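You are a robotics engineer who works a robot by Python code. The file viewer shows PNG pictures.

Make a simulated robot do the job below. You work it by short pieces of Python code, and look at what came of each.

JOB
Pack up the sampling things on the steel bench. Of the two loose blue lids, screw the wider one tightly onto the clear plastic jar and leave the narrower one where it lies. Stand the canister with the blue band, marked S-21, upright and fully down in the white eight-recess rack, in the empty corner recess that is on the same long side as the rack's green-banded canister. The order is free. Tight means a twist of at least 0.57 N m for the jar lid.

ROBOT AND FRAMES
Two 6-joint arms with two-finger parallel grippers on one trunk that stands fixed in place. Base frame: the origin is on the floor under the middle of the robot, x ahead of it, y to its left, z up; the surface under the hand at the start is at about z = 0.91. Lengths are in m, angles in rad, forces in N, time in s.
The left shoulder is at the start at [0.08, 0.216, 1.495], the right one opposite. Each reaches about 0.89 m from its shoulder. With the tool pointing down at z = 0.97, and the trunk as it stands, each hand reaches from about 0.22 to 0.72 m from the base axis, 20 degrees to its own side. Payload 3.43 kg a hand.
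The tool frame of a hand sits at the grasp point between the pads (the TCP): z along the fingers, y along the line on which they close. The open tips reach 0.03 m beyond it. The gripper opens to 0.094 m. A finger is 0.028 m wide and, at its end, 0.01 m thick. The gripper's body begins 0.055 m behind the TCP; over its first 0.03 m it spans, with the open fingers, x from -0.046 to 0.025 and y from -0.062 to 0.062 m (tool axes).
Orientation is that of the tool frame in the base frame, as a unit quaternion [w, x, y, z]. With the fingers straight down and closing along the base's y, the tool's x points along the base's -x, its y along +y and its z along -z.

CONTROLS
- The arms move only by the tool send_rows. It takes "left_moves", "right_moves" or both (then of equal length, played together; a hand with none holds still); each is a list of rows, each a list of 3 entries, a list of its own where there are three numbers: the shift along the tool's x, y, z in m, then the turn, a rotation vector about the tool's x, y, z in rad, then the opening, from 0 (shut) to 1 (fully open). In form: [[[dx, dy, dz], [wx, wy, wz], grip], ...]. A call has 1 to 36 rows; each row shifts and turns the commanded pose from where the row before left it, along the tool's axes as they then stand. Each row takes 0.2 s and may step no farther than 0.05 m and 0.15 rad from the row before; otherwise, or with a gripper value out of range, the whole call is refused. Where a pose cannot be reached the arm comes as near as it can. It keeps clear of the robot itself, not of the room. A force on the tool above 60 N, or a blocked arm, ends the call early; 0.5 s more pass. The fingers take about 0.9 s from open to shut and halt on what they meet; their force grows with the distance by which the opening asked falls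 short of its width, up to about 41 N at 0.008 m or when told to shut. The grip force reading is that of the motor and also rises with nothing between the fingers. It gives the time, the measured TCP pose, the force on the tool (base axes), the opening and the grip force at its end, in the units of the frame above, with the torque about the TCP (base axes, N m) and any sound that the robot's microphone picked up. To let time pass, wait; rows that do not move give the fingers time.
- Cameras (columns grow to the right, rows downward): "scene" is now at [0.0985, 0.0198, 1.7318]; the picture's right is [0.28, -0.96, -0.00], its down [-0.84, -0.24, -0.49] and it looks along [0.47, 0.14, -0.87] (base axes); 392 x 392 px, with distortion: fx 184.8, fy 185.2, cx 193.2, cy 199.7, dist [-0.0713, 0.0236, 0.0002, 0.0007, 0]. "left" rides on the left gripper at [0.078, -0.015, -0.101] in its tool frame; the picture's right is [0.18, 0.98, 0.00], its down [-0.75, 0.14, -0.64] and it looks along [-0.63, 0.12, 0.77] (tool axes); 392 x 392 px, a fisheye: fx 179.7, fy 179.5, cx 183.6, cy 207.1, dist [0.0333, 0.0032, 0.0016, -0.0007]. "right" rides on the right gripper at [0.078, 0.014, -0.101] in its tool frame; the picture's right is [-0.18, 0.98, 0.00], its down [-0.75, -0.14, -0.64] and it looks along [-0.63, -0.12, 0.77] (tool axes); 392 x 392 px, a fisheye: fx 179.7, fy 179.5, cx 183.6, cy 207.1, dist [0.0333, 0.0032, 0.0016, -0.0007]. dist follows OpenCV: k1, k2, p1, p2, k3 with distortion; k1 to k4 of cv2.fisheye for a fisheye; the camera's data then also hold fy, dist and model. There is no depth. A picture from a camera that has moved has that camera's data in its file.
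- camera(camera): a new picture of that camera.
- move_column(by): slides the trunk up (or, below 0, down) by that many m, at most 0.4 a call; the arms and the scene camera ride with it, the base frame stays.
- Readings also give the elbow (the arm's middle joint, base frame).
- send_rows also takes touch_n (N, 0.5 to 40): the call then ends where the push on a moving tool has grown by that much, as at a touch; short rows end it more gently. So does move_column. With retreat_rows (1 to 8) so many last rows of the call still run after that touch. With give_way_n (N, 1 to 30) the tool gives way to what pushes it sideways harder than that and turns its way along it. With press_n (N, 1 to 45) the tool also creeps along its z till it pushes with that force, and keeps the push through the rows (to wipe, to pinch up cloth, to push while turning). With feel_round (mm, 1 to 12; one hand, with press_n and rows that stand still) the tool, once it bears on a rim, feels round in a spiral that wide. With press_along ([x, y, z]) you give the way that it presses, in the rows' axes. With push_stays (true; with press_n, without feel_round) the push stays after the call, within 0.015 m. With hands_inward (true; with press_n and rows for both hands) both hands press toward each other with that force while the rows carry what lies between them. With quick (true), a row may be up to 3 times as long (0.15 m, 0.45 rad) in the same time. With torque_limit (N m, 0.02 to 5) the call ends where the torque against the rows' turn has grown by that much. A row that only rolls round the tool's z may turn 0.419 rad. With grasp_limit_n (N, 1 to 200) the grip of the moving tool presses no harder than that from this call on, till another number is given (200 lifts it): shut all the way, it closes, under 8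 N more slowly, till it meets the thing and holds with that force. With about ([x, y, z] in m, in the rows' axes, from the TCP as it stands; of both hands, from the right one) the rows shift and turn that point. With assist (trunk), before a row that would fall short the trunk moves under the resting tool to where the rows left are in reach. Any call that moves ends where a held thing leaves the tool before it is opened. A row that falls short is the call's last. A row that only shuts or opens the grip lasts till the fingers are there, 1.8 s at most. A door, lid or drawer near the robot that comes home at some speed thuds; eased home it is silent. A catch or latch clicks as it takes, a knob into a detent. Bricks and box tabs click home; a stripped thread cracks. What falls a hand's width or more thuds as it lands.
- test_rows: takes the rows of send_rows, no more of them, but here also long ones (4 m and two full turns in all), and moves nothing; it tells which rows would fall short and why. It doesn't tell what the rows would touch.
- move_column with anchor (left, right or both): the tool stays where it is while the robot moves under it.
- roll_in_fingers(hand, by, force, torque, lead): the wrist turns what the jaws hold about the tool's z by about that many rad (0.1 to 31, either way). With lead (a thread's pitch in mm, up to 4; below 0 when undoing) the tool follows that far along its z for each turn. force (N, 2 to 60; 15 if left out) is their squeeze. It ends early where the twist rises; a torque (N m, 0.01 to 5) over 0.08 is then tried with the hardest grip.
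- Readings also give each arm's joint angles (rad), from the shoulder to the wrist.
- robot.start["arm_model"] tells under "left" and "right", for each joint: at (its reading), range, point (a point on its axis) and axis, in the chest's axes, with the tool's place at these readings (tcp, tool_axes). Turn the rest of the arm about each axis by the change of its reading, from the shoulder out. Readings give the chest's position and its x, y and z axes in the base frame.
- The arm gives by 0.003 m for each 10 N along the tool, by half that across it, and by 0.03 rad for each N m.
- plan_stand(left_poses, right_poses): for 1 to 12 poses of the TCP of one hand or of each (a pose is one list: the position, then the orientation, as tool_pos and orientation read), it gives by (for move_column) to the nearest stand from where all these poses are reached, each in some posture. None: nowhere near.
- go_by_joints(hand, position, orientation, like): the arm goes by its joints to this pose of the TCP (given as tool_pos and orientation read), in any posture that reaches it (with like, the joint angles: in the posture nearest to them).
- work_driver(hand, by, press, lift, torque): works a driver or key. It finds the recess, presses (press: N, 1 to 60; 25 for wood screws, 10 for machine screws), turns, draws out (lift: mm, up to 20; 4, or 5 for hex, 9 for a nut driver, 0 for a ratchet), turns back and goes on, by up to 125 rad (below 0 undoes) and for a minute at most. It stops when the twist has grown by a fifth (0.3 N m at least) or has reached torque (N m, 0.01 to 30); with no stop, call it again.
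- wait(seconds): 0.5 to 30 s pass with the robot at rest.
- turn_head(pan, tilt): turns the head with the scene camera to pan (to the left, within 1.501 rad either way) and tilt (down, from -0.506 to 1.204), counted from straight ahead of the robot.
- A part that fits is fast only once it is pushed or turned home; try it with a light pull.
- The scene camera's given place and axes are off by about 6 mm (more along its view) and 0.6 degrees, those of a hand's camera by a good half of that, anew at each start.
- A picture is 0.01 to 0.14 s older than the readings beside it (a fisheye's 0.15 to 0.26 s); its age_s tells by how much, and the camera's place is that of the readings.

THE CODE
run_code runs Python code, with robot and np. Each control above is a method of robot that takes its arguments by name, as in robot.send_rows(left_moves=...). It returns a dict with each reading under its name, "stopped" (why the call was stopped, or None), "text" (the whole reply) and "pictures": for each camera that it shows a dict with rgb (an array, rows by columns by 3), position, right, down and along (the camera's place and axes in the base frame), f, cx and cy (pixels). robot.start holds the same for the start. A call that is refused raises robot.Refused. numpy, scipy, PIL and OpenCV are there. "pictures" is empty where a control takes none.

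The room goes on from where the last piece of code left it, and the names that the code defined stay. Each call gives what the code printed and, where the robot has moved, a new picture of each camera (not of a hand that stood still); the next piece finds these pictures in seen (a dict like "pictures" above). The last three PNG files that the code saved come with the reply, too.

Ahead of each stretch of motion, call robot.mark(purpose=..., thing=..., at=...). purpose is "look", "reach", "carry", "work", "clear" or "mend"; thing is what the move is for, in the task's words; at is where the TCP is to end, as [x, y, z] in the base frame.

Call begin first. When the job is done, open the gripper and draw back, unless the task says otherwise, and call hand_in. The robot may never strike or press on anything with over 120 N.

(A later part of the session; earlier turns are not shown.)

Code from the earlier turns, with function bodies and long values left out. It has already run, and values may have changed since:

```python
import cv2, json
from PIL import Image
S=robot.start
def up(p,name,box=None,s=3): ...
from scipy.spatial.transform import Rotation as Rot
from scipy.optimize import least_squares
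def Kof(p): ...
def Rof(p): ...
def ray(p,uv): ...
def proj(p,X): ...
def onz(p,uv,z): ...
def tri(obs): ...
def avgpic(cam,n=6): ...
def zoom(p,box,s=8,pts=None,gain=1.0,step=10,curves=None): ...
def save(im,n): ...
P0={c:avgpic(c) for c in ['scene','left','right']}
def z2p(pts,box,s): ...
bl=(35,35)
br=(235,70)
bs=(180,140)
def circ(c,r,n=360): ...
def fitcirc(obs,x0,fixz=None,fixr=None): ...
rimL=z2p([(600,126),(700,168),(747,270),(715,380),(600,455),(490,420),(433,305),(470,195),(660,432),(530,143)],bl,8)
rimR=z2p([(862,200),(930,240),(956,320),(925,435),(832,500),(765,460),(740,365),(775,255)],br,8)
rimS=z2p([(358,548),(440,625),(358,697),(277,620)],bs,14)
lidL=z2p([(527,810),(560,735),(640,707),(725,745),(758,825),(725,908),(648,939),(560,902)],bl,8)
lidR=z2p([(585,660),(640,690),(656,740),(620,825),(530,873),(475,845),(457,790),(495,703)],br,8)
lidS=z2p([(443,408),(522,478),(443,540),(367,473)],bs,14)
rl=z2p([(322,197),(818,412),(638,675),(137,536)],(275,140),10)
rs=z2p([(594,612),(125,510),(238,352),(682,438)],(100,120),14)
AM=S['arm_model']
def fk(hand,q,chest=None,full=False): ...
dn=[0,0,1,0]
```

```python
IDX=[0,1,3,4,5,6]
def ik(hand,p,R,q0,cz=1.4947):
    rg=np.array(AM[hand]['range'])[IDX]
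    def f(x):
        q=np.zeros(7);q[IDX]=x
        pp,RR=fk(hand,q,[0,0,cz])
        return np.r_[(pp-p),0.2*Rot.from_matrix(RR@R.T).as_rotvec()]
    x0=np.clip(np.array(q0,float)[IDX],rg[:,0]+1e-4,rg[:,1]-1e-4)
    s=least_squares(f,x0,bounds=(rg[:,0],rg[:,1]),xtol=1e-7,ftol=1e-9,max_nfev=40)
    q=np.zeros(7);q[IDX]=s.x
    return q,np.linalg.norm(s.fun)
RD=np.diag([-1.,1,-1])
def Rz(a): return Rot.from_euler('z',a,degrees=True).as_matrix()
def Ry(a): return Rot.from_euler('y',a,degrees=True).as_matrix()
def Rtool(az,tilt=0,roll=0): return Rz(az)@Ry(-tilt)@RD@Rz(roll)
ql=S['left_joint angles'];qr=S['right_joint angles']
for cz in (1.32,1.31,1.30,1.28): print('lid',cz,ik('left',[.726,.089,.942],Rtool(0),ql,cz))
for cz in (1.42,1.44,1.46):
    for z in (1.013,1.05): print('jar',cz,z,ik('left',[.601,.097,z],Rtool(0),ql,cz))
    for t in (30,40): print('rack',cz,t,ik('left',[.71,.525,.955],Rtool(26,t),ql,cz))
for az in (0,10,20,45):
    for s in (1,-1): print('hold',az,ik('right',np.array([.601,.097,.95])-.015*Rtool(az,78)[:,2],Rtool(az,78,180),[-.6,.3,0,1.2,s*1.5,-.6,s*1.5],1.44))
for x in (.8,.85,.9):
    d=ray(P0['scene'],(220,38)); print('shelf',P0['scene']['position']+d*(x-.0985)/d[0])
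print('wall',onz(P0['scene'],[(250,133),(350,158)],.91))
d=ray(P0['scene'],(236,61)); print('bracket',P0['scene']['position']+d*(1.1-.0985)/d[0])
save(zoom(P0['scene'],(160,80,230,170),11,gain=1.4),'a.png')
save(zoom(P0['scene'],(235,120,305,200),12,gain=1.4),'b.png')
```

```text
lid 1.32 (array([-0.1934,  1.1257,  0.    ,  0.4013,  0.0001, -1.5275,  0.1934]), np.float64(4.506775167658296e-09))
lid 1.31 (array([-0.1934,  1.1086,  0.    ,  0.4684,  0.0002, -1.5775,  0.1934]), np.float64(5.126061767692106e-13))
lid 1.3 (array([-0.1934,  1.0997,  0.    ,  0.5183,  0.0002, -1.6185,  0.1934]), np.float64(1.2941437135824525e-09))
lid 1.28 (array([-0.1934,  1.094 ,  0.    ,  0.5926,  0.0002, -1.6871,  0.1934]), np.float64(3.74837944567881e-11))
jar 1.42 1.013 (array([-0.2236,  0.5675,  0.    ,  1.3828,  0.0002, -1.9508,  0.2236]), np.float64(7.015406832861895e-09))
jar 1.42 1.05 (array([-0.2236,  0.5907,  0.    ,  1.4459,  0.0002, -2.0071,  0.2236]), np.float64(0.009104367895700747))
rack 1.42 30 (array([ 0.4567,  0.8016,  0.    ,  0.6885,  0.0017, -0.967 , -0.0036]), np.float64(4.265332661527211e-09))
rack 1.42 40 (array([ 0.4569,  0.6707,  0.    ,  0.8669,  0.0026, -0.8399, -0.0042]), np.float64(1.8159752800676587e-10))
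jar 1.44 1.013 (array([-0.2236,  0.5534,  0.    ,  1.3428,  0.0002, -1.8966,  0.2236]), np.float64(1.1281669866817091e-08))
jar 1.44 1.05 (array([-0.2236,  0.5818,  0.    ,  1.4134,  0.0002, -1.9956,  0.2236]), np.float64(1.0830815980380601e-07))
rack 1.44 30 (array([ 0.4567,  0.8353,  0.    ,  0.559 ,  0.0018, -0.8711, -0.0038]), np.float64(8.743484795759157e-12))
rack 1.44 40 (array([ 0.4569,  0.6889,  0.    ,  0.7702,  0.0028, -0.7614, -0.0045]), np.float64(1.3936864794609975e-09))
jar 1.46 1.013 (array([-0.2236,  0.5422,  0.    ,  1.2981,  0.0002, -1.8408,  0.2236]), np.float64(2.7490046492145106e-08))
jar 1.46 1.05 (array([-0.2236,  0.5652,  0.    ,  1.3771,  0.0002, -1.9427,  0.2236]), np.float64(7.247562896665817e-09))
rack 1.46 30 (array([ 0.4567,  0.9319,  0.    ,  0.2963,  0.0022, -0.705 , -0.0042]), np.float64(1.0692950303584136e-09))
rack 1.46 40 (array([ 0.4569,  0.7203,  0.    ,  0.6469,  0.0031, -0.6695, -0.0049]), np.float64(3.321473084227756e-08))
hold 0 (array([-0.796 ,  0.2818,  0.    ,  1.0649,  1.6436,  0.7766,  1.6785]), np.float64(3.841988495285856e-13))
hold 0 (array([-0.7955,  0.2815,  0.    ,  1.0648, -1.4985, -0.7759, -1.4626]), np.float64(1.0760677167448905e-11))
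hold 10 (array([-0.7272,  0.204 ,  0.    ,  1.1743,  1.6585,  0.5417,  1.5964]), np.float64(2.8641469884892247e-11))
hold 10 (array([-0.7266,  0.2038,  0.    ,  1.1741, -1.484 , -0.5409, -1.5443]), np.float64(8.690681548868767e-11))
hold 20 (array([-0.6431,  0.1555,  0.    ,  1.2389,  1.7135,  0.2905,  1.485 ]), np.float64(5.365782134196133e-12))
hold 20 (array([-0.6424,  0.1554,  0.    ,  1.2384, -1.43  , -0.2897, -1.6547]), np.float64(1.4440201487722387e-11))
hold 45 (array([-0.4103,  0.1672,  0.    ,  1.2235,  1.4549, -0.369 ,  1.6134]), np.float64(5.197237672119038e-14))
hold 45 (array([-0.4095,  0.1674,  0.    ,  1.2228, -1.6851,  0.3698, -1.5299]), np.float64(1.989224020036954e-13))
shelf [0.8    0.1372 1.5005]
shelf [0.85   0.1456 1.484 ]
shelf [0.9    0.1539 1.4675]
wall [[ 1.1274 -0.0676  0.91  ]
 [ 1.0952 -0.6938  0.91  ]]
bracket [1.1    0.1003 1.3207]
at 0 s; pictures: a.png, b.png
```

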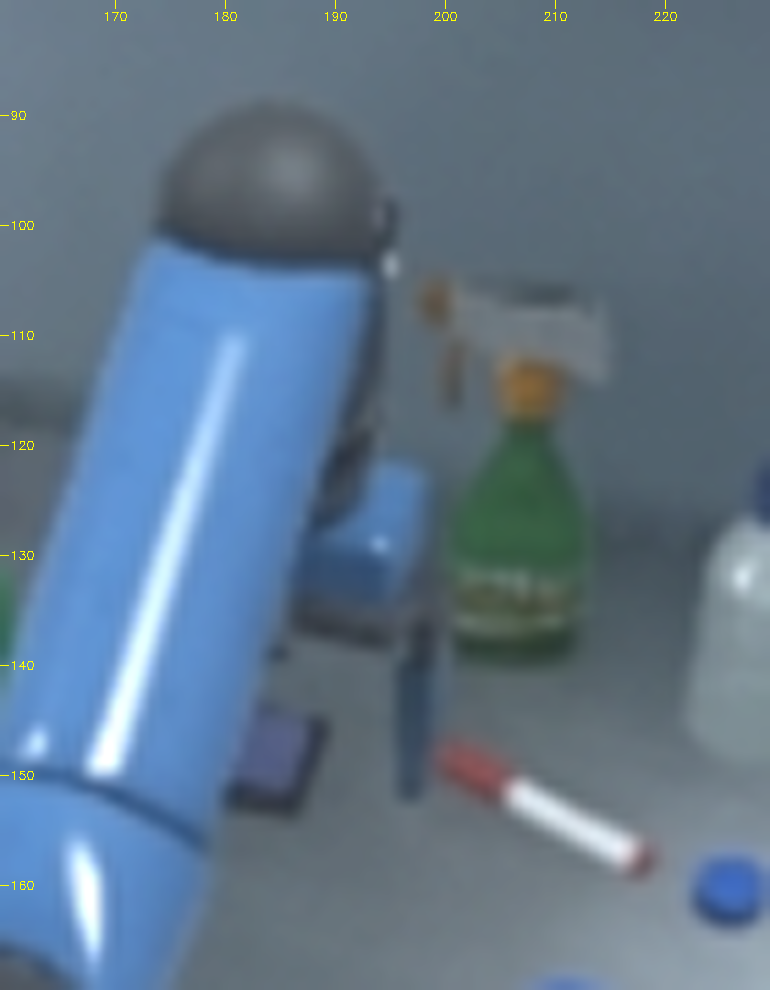

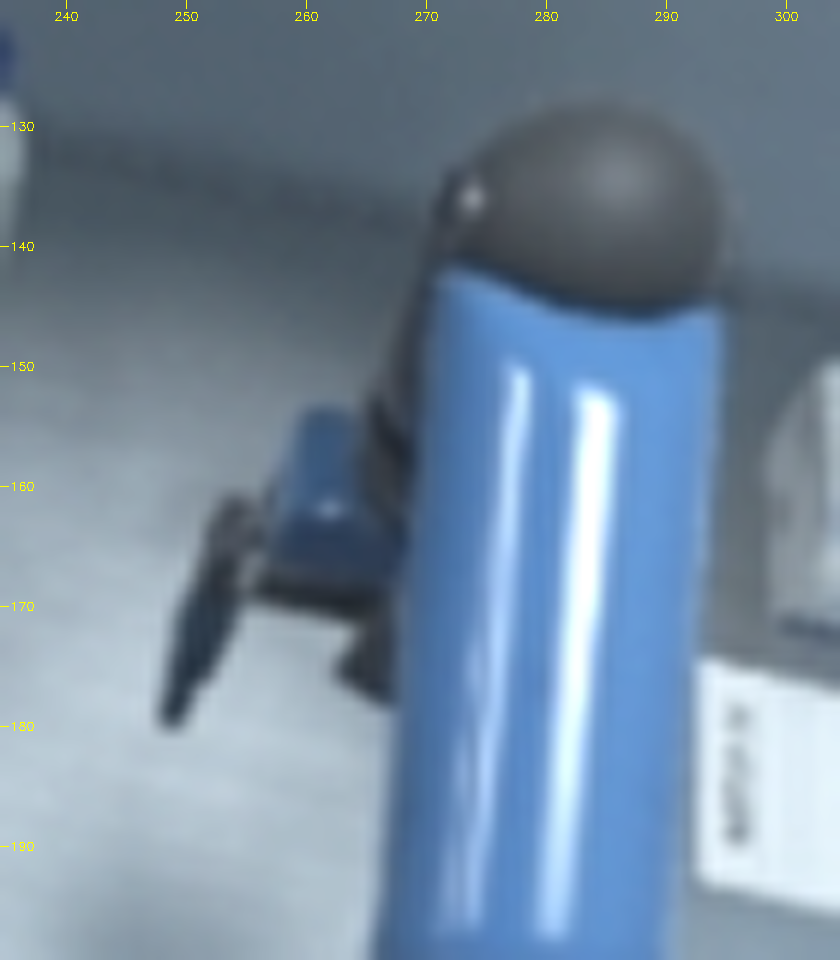

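```python
from scipy.spatial.transform import Slerp
ST=dict(S)
def upd(r,show=True):
    for k,v in r.items():
        if k not in('pictures',): ST[k]=v
    if show: print(r['text'])
    return r
def q2R(q): return Rot.from_quat([q[1],q[2],q[3],q[0]]).as_matrix()
def R2q(R): q=Rot.from_matrix(R).as_quat(); return [q[3],q[0],q[1],q[2]]
def pose(h): return np.array(ST[h+'_tool_pos'],float),q2R(ST[h+'_orientation'])
def ease(n,a=0.25):
    t=(np.arange(n)+.5)/n; v=np.minimum(1,np.minimum(t,1-t)/a); return np.cumsum(v)/v.sum()
def line(a,b,n,ss=None):
    ss=ease(n) if ss is None else ss
    rv=Rot.from_matrix(b[1]@a[1].T).as_rotvec()
    return [(a[0]+(np.array(b[0])-a[0])*s,Rot.from_rotvec(rv*s).as_matrix()@a[1]) for s in ss]
def rows(start,path,grip):
    out=[];p,R=start
    g=np.broadcast_to(grip,(len(path),))
    for (p2,R2),gi in zip(path,g):
        out.append([(R.T@(p2-p)).tolist(),Rot.from_matrix(R.T@R2).as_rotvec().tolist(),float(gi)]); p,R=p2,R2
    return out
def mx(rw): return round(max(np.linalg.norm(r[0]) for r in rw),4),round(max(np.linalg.norm(r[1]) for r in rw),4)
JAR=np.array([.601,.097,.95]); RH=Rtool(45,78,180)
pre=JAR-0.10*RH[:,2]+[0,0,.185]
qpre,e=ik('right',pre,RH,[-.4,.1,0,1.5,1.,-.5,1.8]); print(pre,qpre,e)
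N=26
q0=np.array(ST['right_joint angles'])
pathR=line(pose('right'),(pre,RH),N,ease(N,.15))
q=q0
for p,R in pathR:
    q,e=ik('right',p,R,q); print(p,q,round(e,4),p+R@[.078,.014,-.101])
pathL=line(pose('left'),(np.array([.7257,.089,1.156]),Rtool(80)),N)
rr=rows(pose('right'),pathR,1); rl_=rows(pose('left'),pathL,1)
print(mx(rr),mx(rl_))
print(robot.test_rows(left_moves=rl_,right_moves=rr)['text'])
```

```text
[0.5318 0.0278 1.1558] [-0.3168 -0.0629  0.      1.9622  0.7455 -0.7091  2.4258] 2.3197505700448006e-14
[ 0.6215 -0.1435  1.1177] [-0.1289  0.6291  0.      1.3721  0.0104 -2.004   0.1443] 0.0 [ 0.544  -0.1295  1.2191]
[ 0.6199 -0.1405  1.1184] [-0.1241  0.6294  0.      1.3714  0.0417 -2.0071  0.1859] 0.001 [ 0.544  -0.1267  1.221 ]
[ 0.6173 -0.1355  1.1195] [-0.1158  0.6279  0.      1.3713  0.095  -2.0071  0.2558] 0.0033 [ 0.5441 -0.1223  1.2241]
[ 0.6136 -0.1285  1.1211] [-0.1039  0.6233  0.      1.3752  0.1711 -2.0071  0.3545] 0.0054 [ 0.5442 -0.1164  1.2283]
[ 0.6096 -0.1207  1.1228] [-0.0908  0.6148  0.      1.3849  0.2564 -2.0071  0.4657] 0.0061 [ 0.5442 -0.1104  1.2328]
[ 0.6055 -0.1129  1.1245] [-0.0781  0.6032  0.      1.3999  0.3404 -2.0071  0.5777] 0.005 [ 0.5442 -0.1049  1.237 ]
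[ 0.6014 -0.1051  1.1263] [-0.0664  0.5894  0.      1.419   0.4214 -2.0071  0.6899] 0.0021 [ 0.5439 -0.0999  1.2409]
[ 0.5973 -0.0973  1.128 ] [-0.0555  0.5709  0.      1.4415  0.4995 -1.9961  0.8007] 0.0 [ 0.5435 -0.0954  1.2445]
[ 0.5932 -0.0895  1.1297] [-0.0453  0.5456  0.      1.468   0.5745 -1.9682  0.9087] 0.0 [ 0.5428 -0.0913  1.2478]
[ 0.5892 -0.0817  1.1314] [-0.0366  0.5164  0.      1.4979  0.6445 -1.9326  1.0141] 0.0 [ 0.5419 -0.0876  1.2507]
[ 0.5851 -0.0739  1.1332] [-0.0296  0.4836  0.      1.5308  0.7086 -1.8894  1.1162] 0.0 [ 0.5406 -0.0842  1.2532]
[ 0.581  -0.0661  1.1349] [-0.0248  0.4474  0.      1.5662  0.766  -1.8389  1.215 ] 0.0 [ 0.5389 -0.0811  1.2553]
[ 0.5769 -0.0583  1.1366] [-0.0225  0.4082  0.      1.6033  0.8165 -1.7811  1.3103] 0.0 [ 0.5368 -0.0781  1.257 ]
[ 0.5728 -0.0505  1.1384] [-0.0231  0.3664  0.      1.6417  0.8597 -1.7162  1.4022] 0.0 [ 0.5343 -0.0754  1.2583]
[ 0.5688 -0.0427  1.1401] [-0.0272  0.3224  0.      1.6808  0.8955 -1.6445  1.4913] 0.0 [ 0.5313 -0.0726  1.2592]
[ 0.5647 -0.0349  1.1418] [-0.0352  0.2768  0.      1.7199  0.9236 -1.5659  1.5781] 0.0 [ 0.5278 -0.0699  1.2597]
[ 0.5606 -0.0271  1.1436] [-0.0478  0.23    0.      1.7584  0.9438 -1.4805  1.6635] 0.0 [ 0.5239 -0.0671  1.2599]
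[ 0.5565 -0.0193  1.1453] [-0.0655  0.1827  0.      1.7958  0.956  -1.3884  1.7487] 0.0 [ 0.5195 -0.0642  1.2597]
[ 0.5524 -0.0116  1.147 ] [-0.0891  0.1357  0.      1.8314  0.9593 -1.2895  1.8352] 0.0 [ 0.5146 -0.0611  1.2593]
[ 0.5484 -0.0038  1.1488] [-0.1191  0.0898  0.      1.8645  0.9526 -1.184   1.9253] 0.0 [ 0.5093 -0.0578  1.2585]
[0.5443 0.004  1.1505] [-0.1563  0.0459  0.      1.8946  0.9337 -1.0724  2.0223] 0.0 [ 0.5035 -0.0541  1.2574]
[0.5402 0.0118 1.1522] [-0.201   0.0053  0.      1.9212  0.8989 -0.9554  2.1308] 0.0 [ 0.4973 -0.0501  1.2562]
[0.5365 0.0188 1.1538] [-0.2477 -0.0275  0.      1.9415  0.8489 -0.8475  2.244 ] 0.0 [ 0.4914 -0.0461  1.2549]
[0.5339 0.0238 1.1549] [-0.2849 -0.0482  0.      1.9538  0.7981 -0.7702  2.3386] 0.0 [ 0.487  -0.043   1.2539]
[0.5324 0.0268 1.1556] [-0.3087 -0.0594  0.      1.9602  0.7598 -0.7242  2.4029] 0.0 [ 0.4843 -0.0411  1.2533]
[0.5318 0.0278 1.1558] [-0.3168 -0.0629  0.      1.9622  0.7455 -0.7091  2.4258] 0.0 [ 0.4833 -0.0405  1.2531]
(np.float64(0.009), np.float64(0.1148)) (np.float64(0.0069), np.float64(0.0716))
right hand would fall short: row 3, 4, 5 (row 3: joint 5 at its end (1 is at the shoulder); short by 0.006 m and 0.07 rad; another posture of the arm reaches the last pose; with assist the robot looks for a place from which the rows are in reach)
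at 0 s; pictures: scene
```

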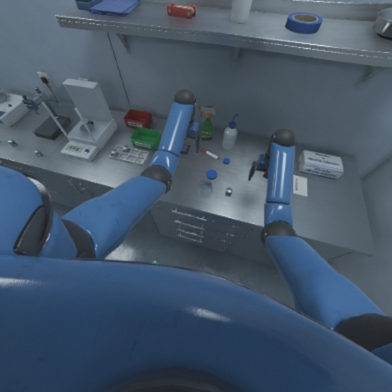

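```python
N=25
ss=ease(N,.14)
a=pose('right')
pathR=[]
for s in ss:
    _,R=fk('right',q0+(qpre-q0)*s); pathR.append((a[0]+(pre-a[0])*s,Rot.from_matrix(R).as_matrix()))
pathR[-1]=(pre,RH)
q=q0
for p,R in pathR[::2]:
    q,e=ik('right',p,R,q); print(p,q,round(e,4))
pathL=line(pose('left'),(np.array([.7257,.089,1.156]),Rtool(80)),N)
rr=rows(pose('right'),pathR,1); rl_=rows(pose('left'),pathL,1)
print(mx(rr),mx(rl_))
print(robot.test_rows(left_moves=rl_,right_moves=rr)['text'])
```

```text
[ 0.6214 -0.1434  1.1178] [-0.131   0.6217  0.      1.3856  0.005  -1.9974  0.145 ] 0.0
[ 0.6166 -0.1342  1.1198] [-0.1345  0.578   0.      1.4677  0.046  -1.9733  0.2627] 0.0
[ 0.6083 -0.1183  1.1233] [-0.1387  0.5052  0.      1.5932  0.1216 -1.917   0.4748] 0.0
[ 0.5999 -0.1023  1.1269] [-0.1411  0.4348  0.      1.6985  0.1994 -1.8437  0.6916] 0.0
[ 0.5915 -0.0863  1.1304] [-0.143   0.3656  0.      1.7857  0.2766 -1.7537  0.9102] 0.0
[ 0.5832 -0.0703  1.134 ] [-0.1462  0.2969  0.      1.8558  0.3516 -1.6477  1.1282] 0.0
[ 0.5748 -0.0543  1.1375] [-0.1526  0.2289  0.      1.9097  0.4234 -1.5266  1.3443] 0.0
[ 0.5665 -0.0384  1.1411] [-0.1643  0.1624  0.      1.9481  0.4918 -1.3915  1.5578] 0.0
[ 0.5581 -0.0224  1.1446] [-0.1836  0.0986  0.      1.9718  0.5572 -1.2438  1.7687] 0.0
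[ 0.5497 -0.0064  1.1482] [-0.2127  0.0393  0.      1.9818  0.6198 -1.0846  1.9777] 0.0
[0.5414 0.0096 1.1517] [-0.2537 -0.0134  0.      1.9791  0.6801 -0.9149  2.1861] 0.0
[0.5342 0.0233 1.1548] [-0.2993 -0.0518  0.      1.9677  0.7296 -0.7617  2.3655] 0.0
[0.5318 0.0278 1.1558] [-0.3168 -0.0629  0.      1.9622  0.7455 -0.7091  2.4258] 0.0
(np.float64(0.0092), np.float64(0.1424)) (np.float64(0.0072), np.float64(0.0745))
every row is in reach
at 0 s; pictures: scene
```

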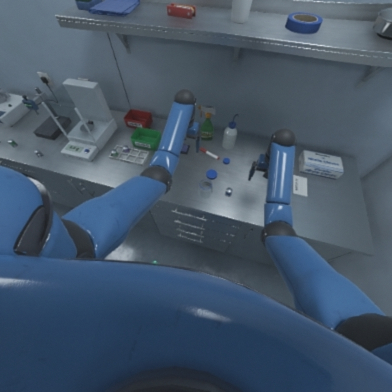

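```python
robot.mark(purpose='reach',thing='wider blue lid (left hand) and clear plastic jar (right hand)',at=[.7257,.089,1.156])
r=upd(robot.send_rows(left_moves=rl_,right_moves=rr))
P1={c:avgpic(c) for c in ['scene','left','right']}
for k,v in P1.items(): up(v,k+'.png')
```

```text
clock: 5.3
left_tool_pos: [0.7268, 0.0885, 1.1567]
left_orientation: [0.002, -0.643, 0.766, 0.001]
left_wrist_force: [0.0, 1.1, 0.5]
left_torque: [0.01, -0.03, 0.01]
left_width: 0.0939
left_grasp_force: 0.1
left_joint angles: [-0.194, 1.08, 0.0, 0.62, -0.002, -1.698, 1.59]
left_elbow: [0.4106, 0.1502, 1.3593]
right_tool_pos: [0.5316, 0.0304, 1.158]
right_orientation: [-0.239, 0.717, 0.299, 0.583]
right_wrist_force: [0.1, -0.3, -0.5]
right_torque: [0.0, 0.02, 0.0]
right_width: 0.094
right_grasp_force: 0.1
right_joint angles: [-0.321, -0.063, 0.0, 1.967, 0.738, -0.707, 2.429]
right_elbow: [0.0922, -0.2129, 1.1308]
left joints allow a turn about the tool's z of: [4.538, -1.396]
right joints allow a turn about the tool's z of: [0.524, -5.411]
trunk travel left (down, up): [-0.827, 0.013]
chest position: [-0.0003, 0.0001, 1.4947]
chest axes: [[1.0, 0.0, -0.0003], [0.0, 1.0, 0.0], [0.0003, 0.0, 1.0]]
head pan, tilt: [0.283, 1.056]
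at 5 s; pictures: scene, right, left, scene.png, left.png, right.png
```

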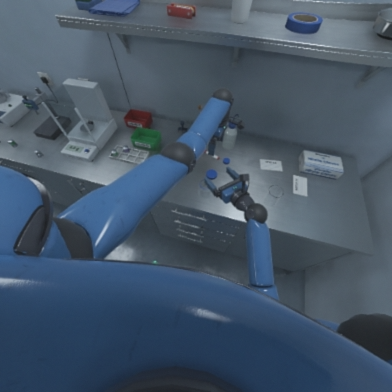

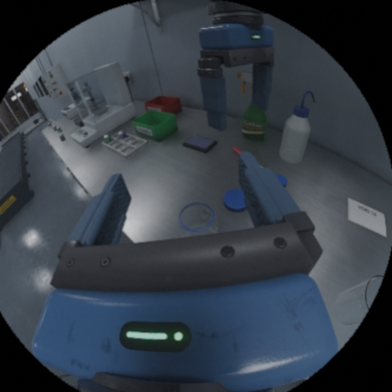

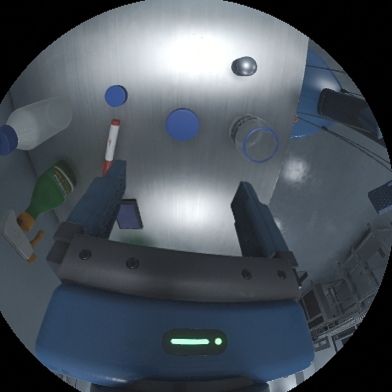

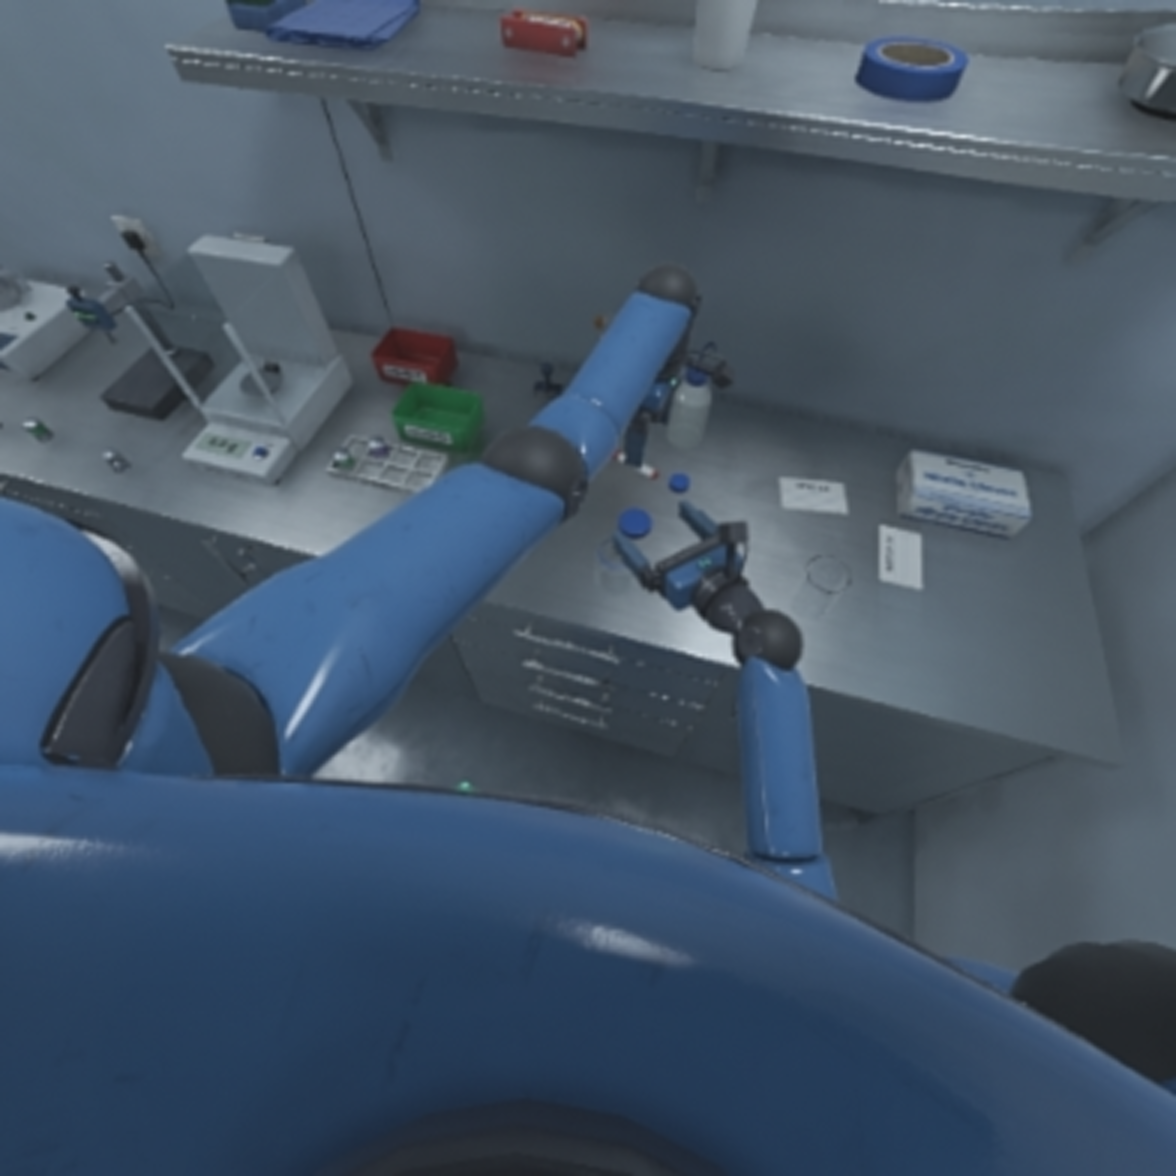

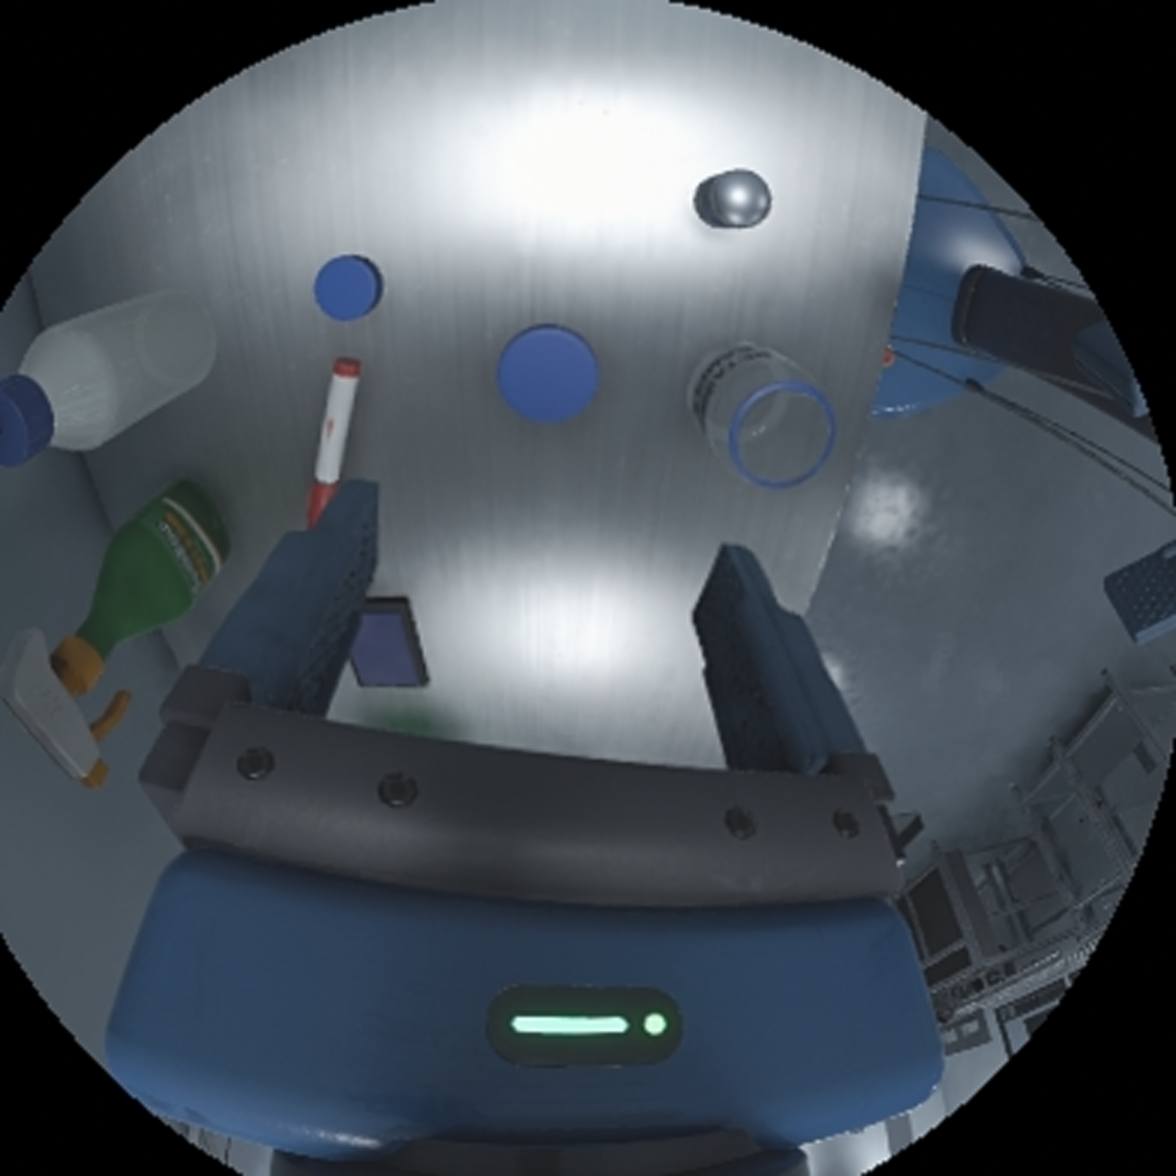

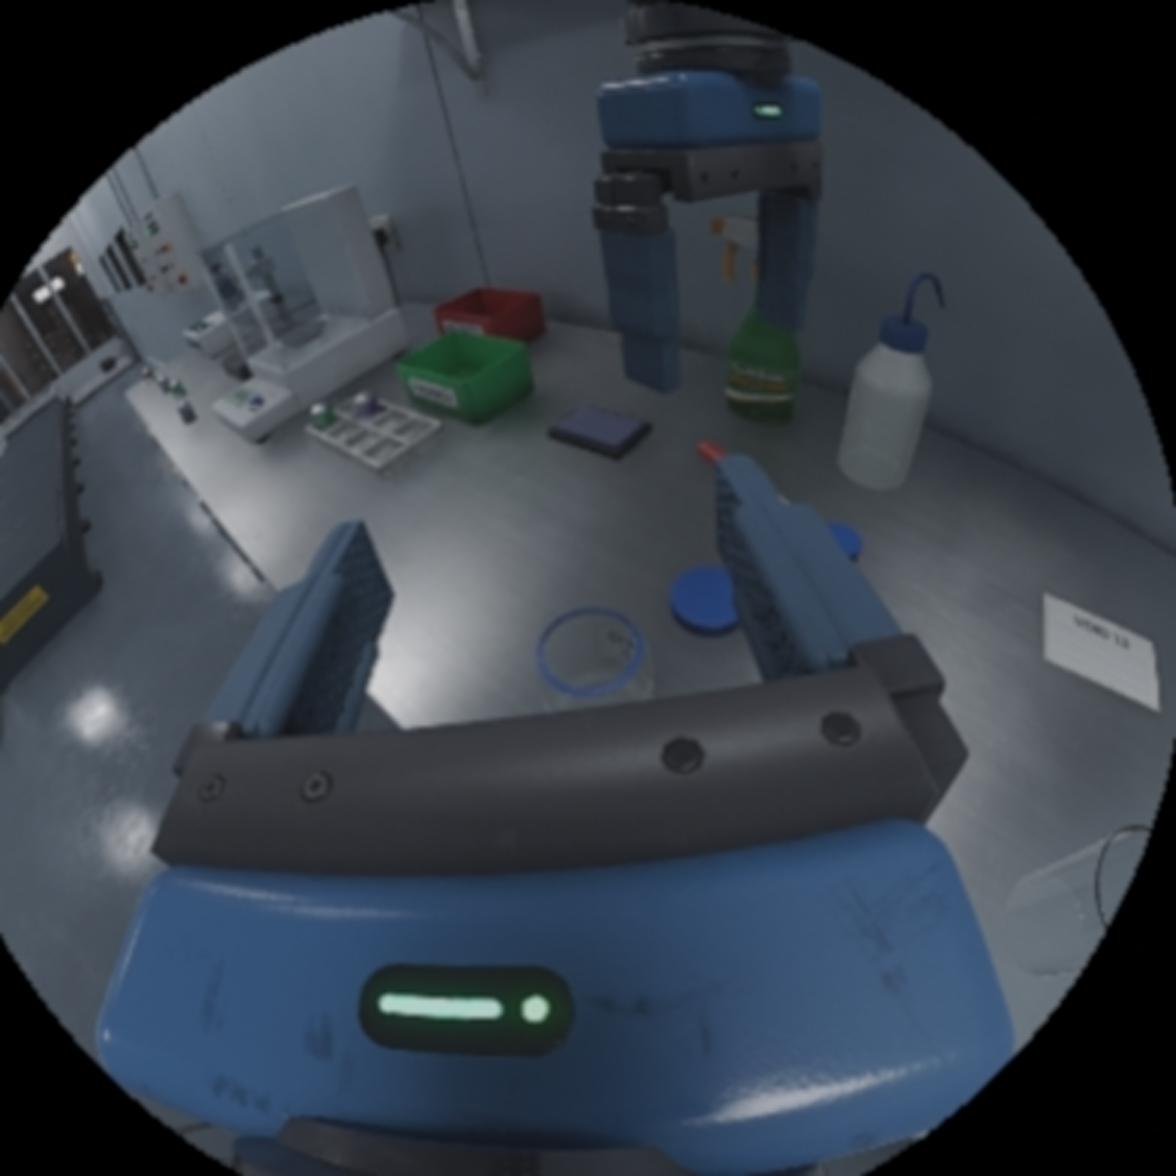

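```python
POSE={}
def snap(tag,cams=('left','right','scene'),n=6):
    P={c:avgpic(c,n) for c in cams}
    for c in cams:
        P[c]['cam']=c
        if c!='scene': P[c]['tool']=pose(c)
    return P
for c in P1:
    P1[c]['cam']=c; P0[c]['cam']=c
    if c!='scene':
        P1[c]['tool']=pose(c); P0[c]['tool']=(np.array(S[c+'_tool_pos']),q2R(S[c+'_orientation']))
robot.mark(purpose='reach',thing='wider blue lid (left hand) and clear plastic jar (right hand)',at=[.7265,.0885,.977])
r=upd(robot.move_column(by=-0.18))
P2=snap(2)
for k,v in P2.items(): up(v,k+'.png')
```

```text
clock: 8.1
left_tool_pos: [0.7254, 0.0885, 0.9763]
left_orientation: [0.002, -0.643, 0.766, 0.001]
left_wrist_force: [-0.7, 0.8, 0.0]
left_torque: [0.03, -0.02, 0.0]
left_width: 0.0939
left_grasp_force: 0.0
left_joint angles: [-0.194, 1.086, 0.0, 0.611, -0.002, -1.693, 1.59]
left_elbow: [0.4109, 0.1498, 1.1788]
right_tool_pos: [0.5326, 0.0286, 0.9781]
right_orientation: [-0.239, 0.717, 0.298, 0.583]
right_wrist_force: [-1.0, 0.5, -0.1]
right_torque: [0.0, -0.01, -0.04]
right_width: 0.094
right_grasp_force: 0.1
right_joint angles: [-0.321, -0.063, 0.0, 1.969, 0.738, -0.709, 2.429]
right_elbow: [0.0911, -0.2136, 0.951]
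trunk travel left (down, up): [-0.647, 0.193]
chest position: [0.0001, 0.0005, 1.3153]
chest axes: [[1.0, 0.0, 0.0], [0.0, 1.0, 0.0], [0.0, 0.0, 1.0]]
head pan, tilt: [0.283, 1.056]
at 8 s; pictures: scene, right, left, left.png, right.png, scene.png
```

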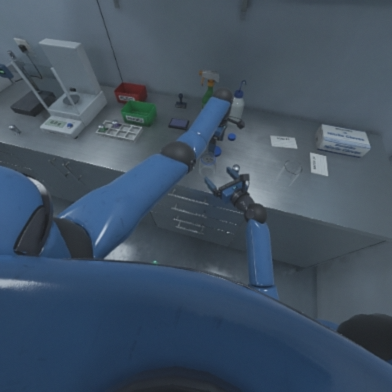

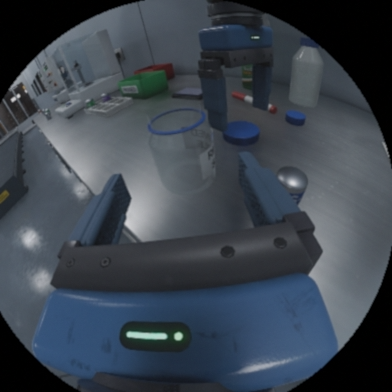

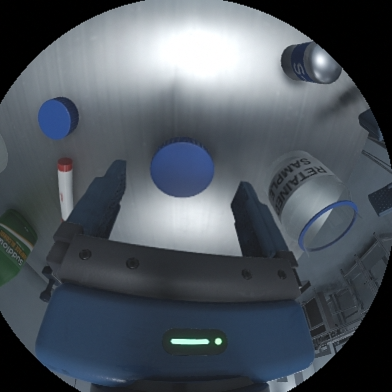

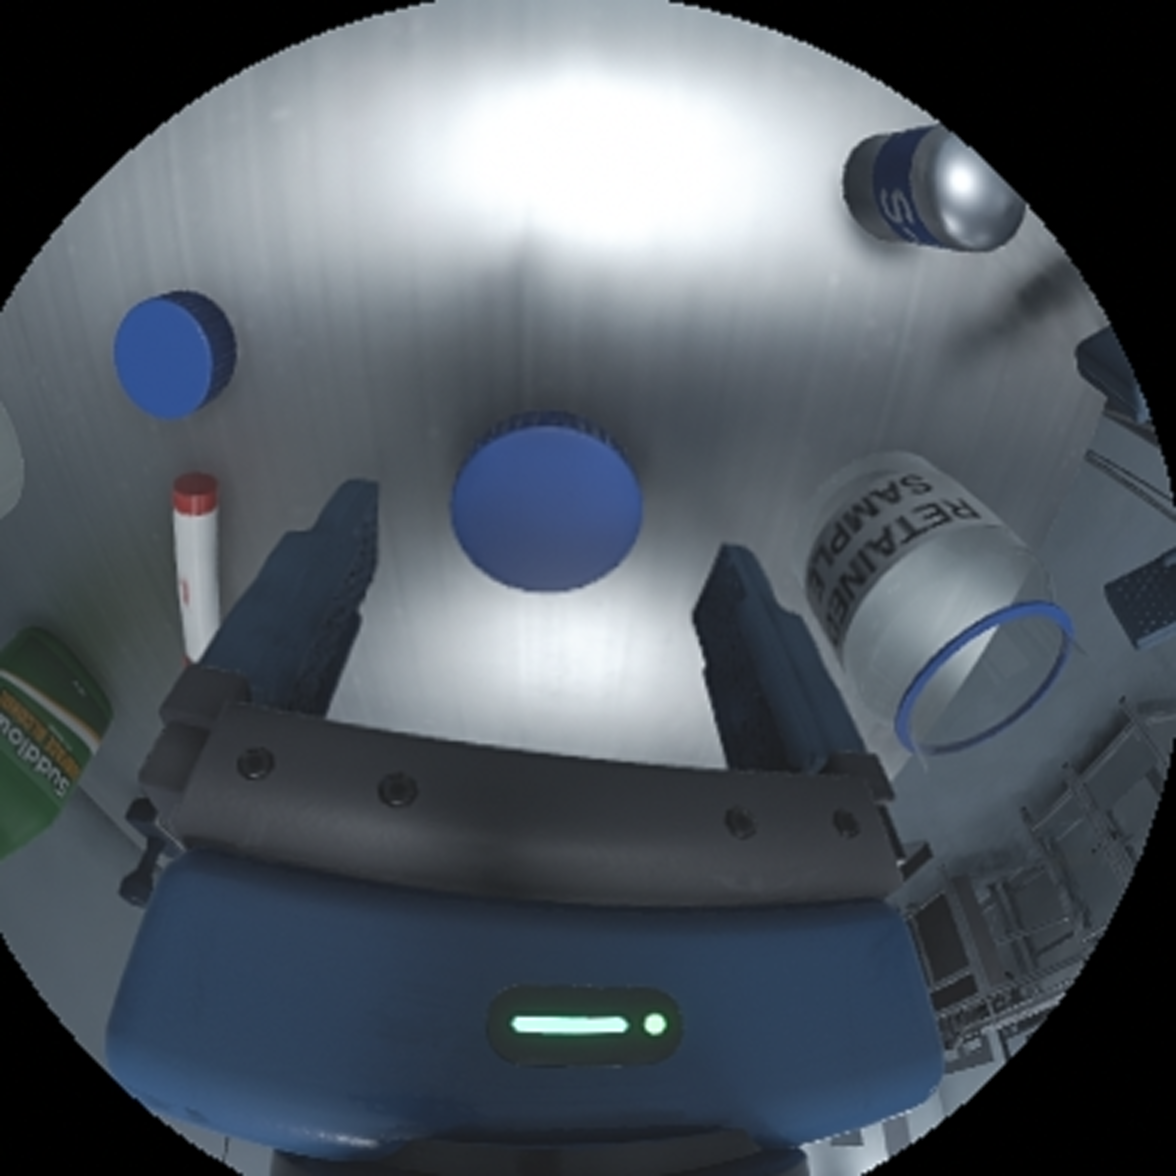

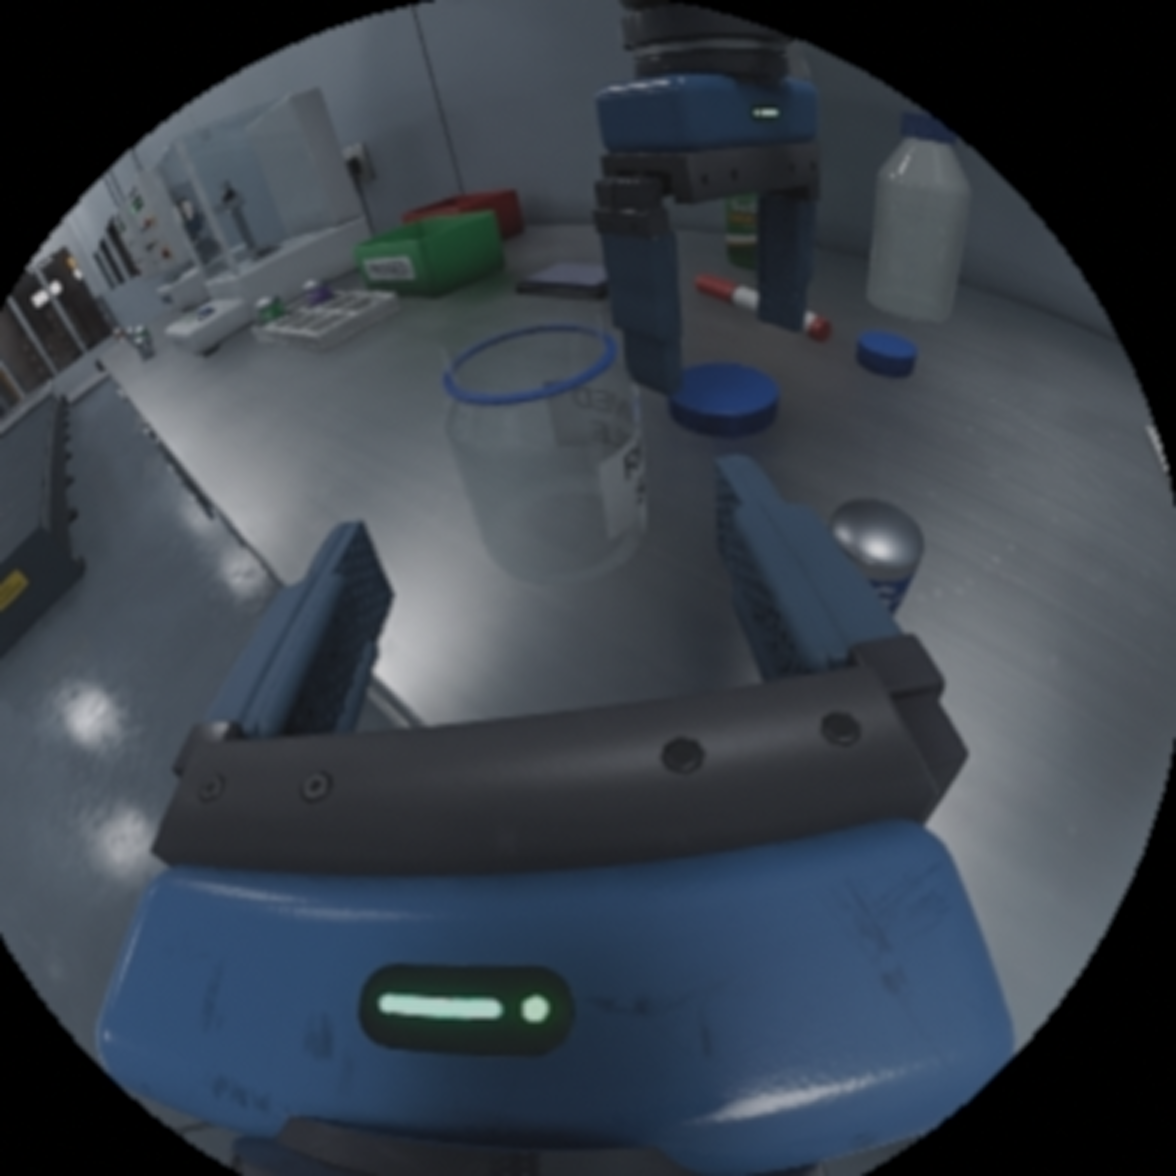

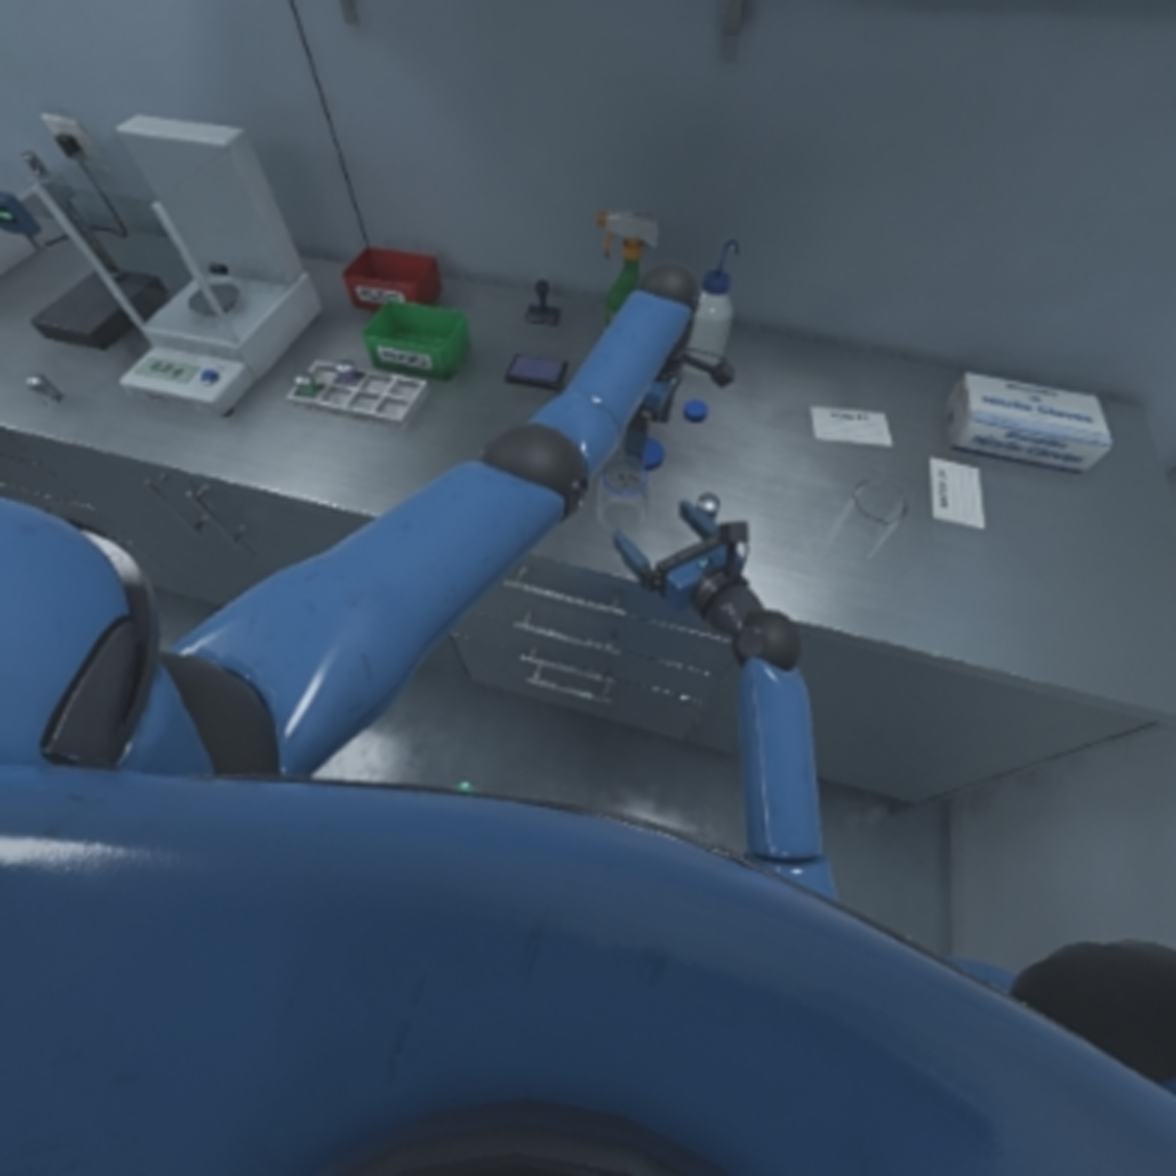

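```python
from scipy.ndimage import map_coordinates, gaussian_filter
from scipy.spatial import ConvexHull
def adj(p,d,e=None):
    # d: camera offset in camera axes (3 shift, 3 rot); e: per-view noise in base axes
    R=Rot.from_matrix(Rof(p)).as_matrix(); q=dict(p)
    pos=p['position']+R@d[:3]; R=R@Rot.from_rotvec(d[3:6]).as_matrix()
    if e is not None: pos=pos+e[:3]; R=Rot.from_rotvec(e[3:6]).as_matrix()@R
    q['position']=pos;q['right'],q['down'],q['along']=R.T; return q
def sil(p,c,r,h,n=72):
    U=np.r_[proj(p,circ(c,r,n+1)[:-1]),proj(p,circ([c[0],c[1],c[2]-h],r,n+1)[:-1])] if h>0 else proj(p,circ(c,r,n+1)[:-1])
    if h>0: return U[ConvexHull(U).vertices]
    a=np.sum(U[:,0]*np.roll(U[:,1],-1)-U[:,1]*np.roll(U[:,0],-1))
    return U if a>0 else U[::-1]
def sdist(poly,pts):
    A=poly;B=np.roll(poly,-1,0);E=B-A;L=np.sum(E*E,1)+1e-12
    D=pts[:,None,:]-A[None];t=np.clip(np.sum(D*E,2)/L,0,1);V=D-t[...,None]*E
    d=np.linalg.norm(V,axis=2);i=d.argmin(1);k=np.arange(len(pts))
    return d[k,i]*np.sign(V[k,i,0]*E[i,1]-V[k,i,1]*E[i,0])
def resamp(poly,n):
    Pq=np.r_[poly,poly[:1]];s=np.r_[0,np.cumsum(np.linalg.norm(np.diff(Pq,axis=0),axis=1))]
    t=np.linspace(0,s[-1],n,endpoint=False);U=np.c_[np.interp(t,s,Pq[:,0]),np.interp(t,s,Pq[:,1])]
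    T=np.roll(U,-1,0)-np.roll(U,1,0);T/=np.linalg.norm(T,axis=1)[:,None]
    return U,np.c_[T[:,1],-T[:,0]]
def extract(p,poly,kind,w=3.5,n=36):
    im=p['rgb'].astype(float);U,Nn=resamp(poly,n);t=np.arange(-w,w+.01,.1);out=[]
    Rr=gaussian_filter(im[...,0],.5);Bl=gaussian_filter(im[...,2]-im[...,0],.5)
    for u,nn in zip(U,Nn):
        X=u+t[:,None]*nn
        r=map_coordinates(Rr,[X[:,1],X[:,0]],order=3);b=map_coordinates(Bl,[X[:,1],X[:,0]],order=3)
        if kind=='ridge':
            sc=b-r; i=sc.argmax(); ok=sc[i]-max(sc[0],sc[-1])>8
        elif kind=='edge':
            sc=np.gradient(r-0.5*b)*10; i=sc.argmax(); ok=sc[i]>8 and r[-1]>r[0]+12
        if ok and 0<i<len(t)-1: out.append(X[i])
    return np.array(out).reshape(-1,2)
VIEWS=[P0['left'],P0['right'],P1['left'],P1['right'],P2['left'],P2['right']]
OB={'rim':[.6008,.097,.9937,.0293,0],'lid':[.7258,.089,.9266,.0306,.015],'small':[.8385,.039,.925,.02,.014]}
CAL={'left':np.zeros(6),'right':np.zeros(6)}; EV=[np.zeros(6) for _ in VIEWS]
skip={(0,'small'),(1,'small'),(3,'small')}
def getobs(w):
    O=[]
    for i,p in enumerate(VIEWS):
        q=adj(p,CAL[p['cam']],EV[i])
        for k,o in OB.items():
            if (i,k) in skip: continue
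            pts=extract(q,sil(q,o[:3],o[3],o[4]),'ridge' if k=='rim' else 'edge',w)
            if (i,k)==(3,'lid'): pts=pts[pts[:,0]<239]
            if len(pts): O.append((i,k,pts))
    return O
def BA(O):
    global CAL,EV,OB
    ks=list(OB);x0=np.r_[CAL['left'],CAL['right'],np.ravel(EV),np.ravel([OB[k] for k in ks])]
    nv=len(VIEWS)
    def un(x): return {'left':x[:6],'right':x[6:12]},list(x[12:12+6*nv].reshape(-1,6)),dict(zip(ks,x[12+6*nv:].reshape(-1,5)))
    def f(x):
        C,E,B=un(x);res=[]
        Q=[adj(p,C[p['cam']],E[i]) for i,p in enumerate(VIEWS)]
        for i,k,pts in O:
            o=B[k];d=sdist(sil(Q[i],o[:3],o[3],0 if k=='rim' else o[4],48),pts)/.5
            res.append(np.sign(d)*np.sqrt(np.log1p(d*d))*.6)
        for c in C.values(): res.append(c/np.r_[[.003]*3,[.005]*3])
        for e in E: res.append(e/np.r_[[.0006]*3,[.001]*3])
        res.append([B['rim'][4]*100,((B['lid'][2]-B['lid'][4])-(B['small'][2]-B['small'][4]))/.0003])
        return np.concatenate(res)
    s=least_squares(f,x0,x_scale=.001,max_nfev=25);CAL,EV,OB=un(s.x)
    sd=np.sqrt(np.diag(np.linalg.pinv(s.jac.T@s.jac)));print(s.cost,CAL,OB,sd[:12],sd[-15:],sep='\n')
O=getobs(5);BA(O);O=getobs(2.5);BA(O);print(np.array(EV))
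def ov(i,box,s,extra=None,gain=1.2):
    p=VIEWS[i];q=adj(p,CAL[p['cam']],EV[i])
    pts=np.concatenate([sil(q,o[:3],o[3],0 if k=='rim' else o[4]) for k,o in OB.items()]+([proj(q,extra)] if extra is not None else []))
    return zoom(q,box,s,pts,gain)
pl,Rl=pose('left')
tips=np.array([[sx*.014,sy*y,.03] for sx in(-1,1) for sy in(-1,1) for y in(.047,.057)])
save(ov(4,(90,120,370,270),4,tips@Rl.T+pl),'a.png');save(ov(5,(135,80,315,215),6,np.r_[tips@Rl.T+pl,tips@pose('right')[1].T+pose('right')[0]],1.5),'b.png')
```

```text
20.00265433090792
{'left': array([ 0.0018, -0.0025,  0.0005,  0.0009, -0.0015,  0.001 ]), 'right': array([ 0.0035,  0.002 ,  0.0023, -0.0006, -0.0013,  0.0003])}
{'rim': array([0.6006, 0.0982, 0.9947, 0.0288, 0.    ]), 'lid': array([0.7253, 0.09  , 0.9268, 0.0304, 0.0132]), 'small': array([0.844 , 0.0293, 0.9286, 0.0196, 0.0151])}
[0.0011 0.0011 0.0014 0.003  0.0031 0.0031 0.0012 0.0008 0.0016 0.0027 0.003  0.0033]
[0.0008 0.0006 0.0012 0.0001 0.01   0.0007 0.0005 0.0012 0.0002 0.0007 0.0011 0.0007 0.0014 0.0004 0.001 ]
26.304855363791344
{'left': array([ 0.0014, -0.003 ,  0.0004, -0.0009, -0.0002,  0.0002]), 'right': array([ 0.0037,  0.0017,  0.0024, -0.0012, -0.0017,  0.0014])}
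{'rim': array([ 0.6007,  0.0981,  0.9949,  0.0287, -0.    ]), 'lid': array([0.7255, 0.09  , 0.9266, 0.0304, 0.013 ]), 'small': array([0.8441, 0.0293, 0.9282, 0.0197, 0.0146])}
[0.001  0.001  0.0014 0.0028 0.003  0.0028 0.0012 0.0008 0.0016 0.0025 0.0027 0.0032]
[0.0008 0.0006 0.0011 0.0001 0.01   0.0007 0.0005 0.0012 0.0002 0.0007 0.001  0.0007 0.0013 0.0002 0.0007]
[[-0.0005 -0.      0.0002 -0.      0.0002 -0.0001]
 [ 0.0003 -0.0001 -0.0001 -0.0003  0.0001 -0.0004]
 [-0.0005  0.0002  0.0003  0.0001  0.0006 -0.0004]
 [ 0.0003 -0.0009 -0.0004 -0.0009 -0.0001 -0.0006]
 [ 0.0005  0.0002 -0.0006  0.0001 -0.0006  0.0005]
 [-0.0002  0.0007  0.0005  0.0005 -0.      0.0004]]
at 8 s; pictures: a.png, b.png
```

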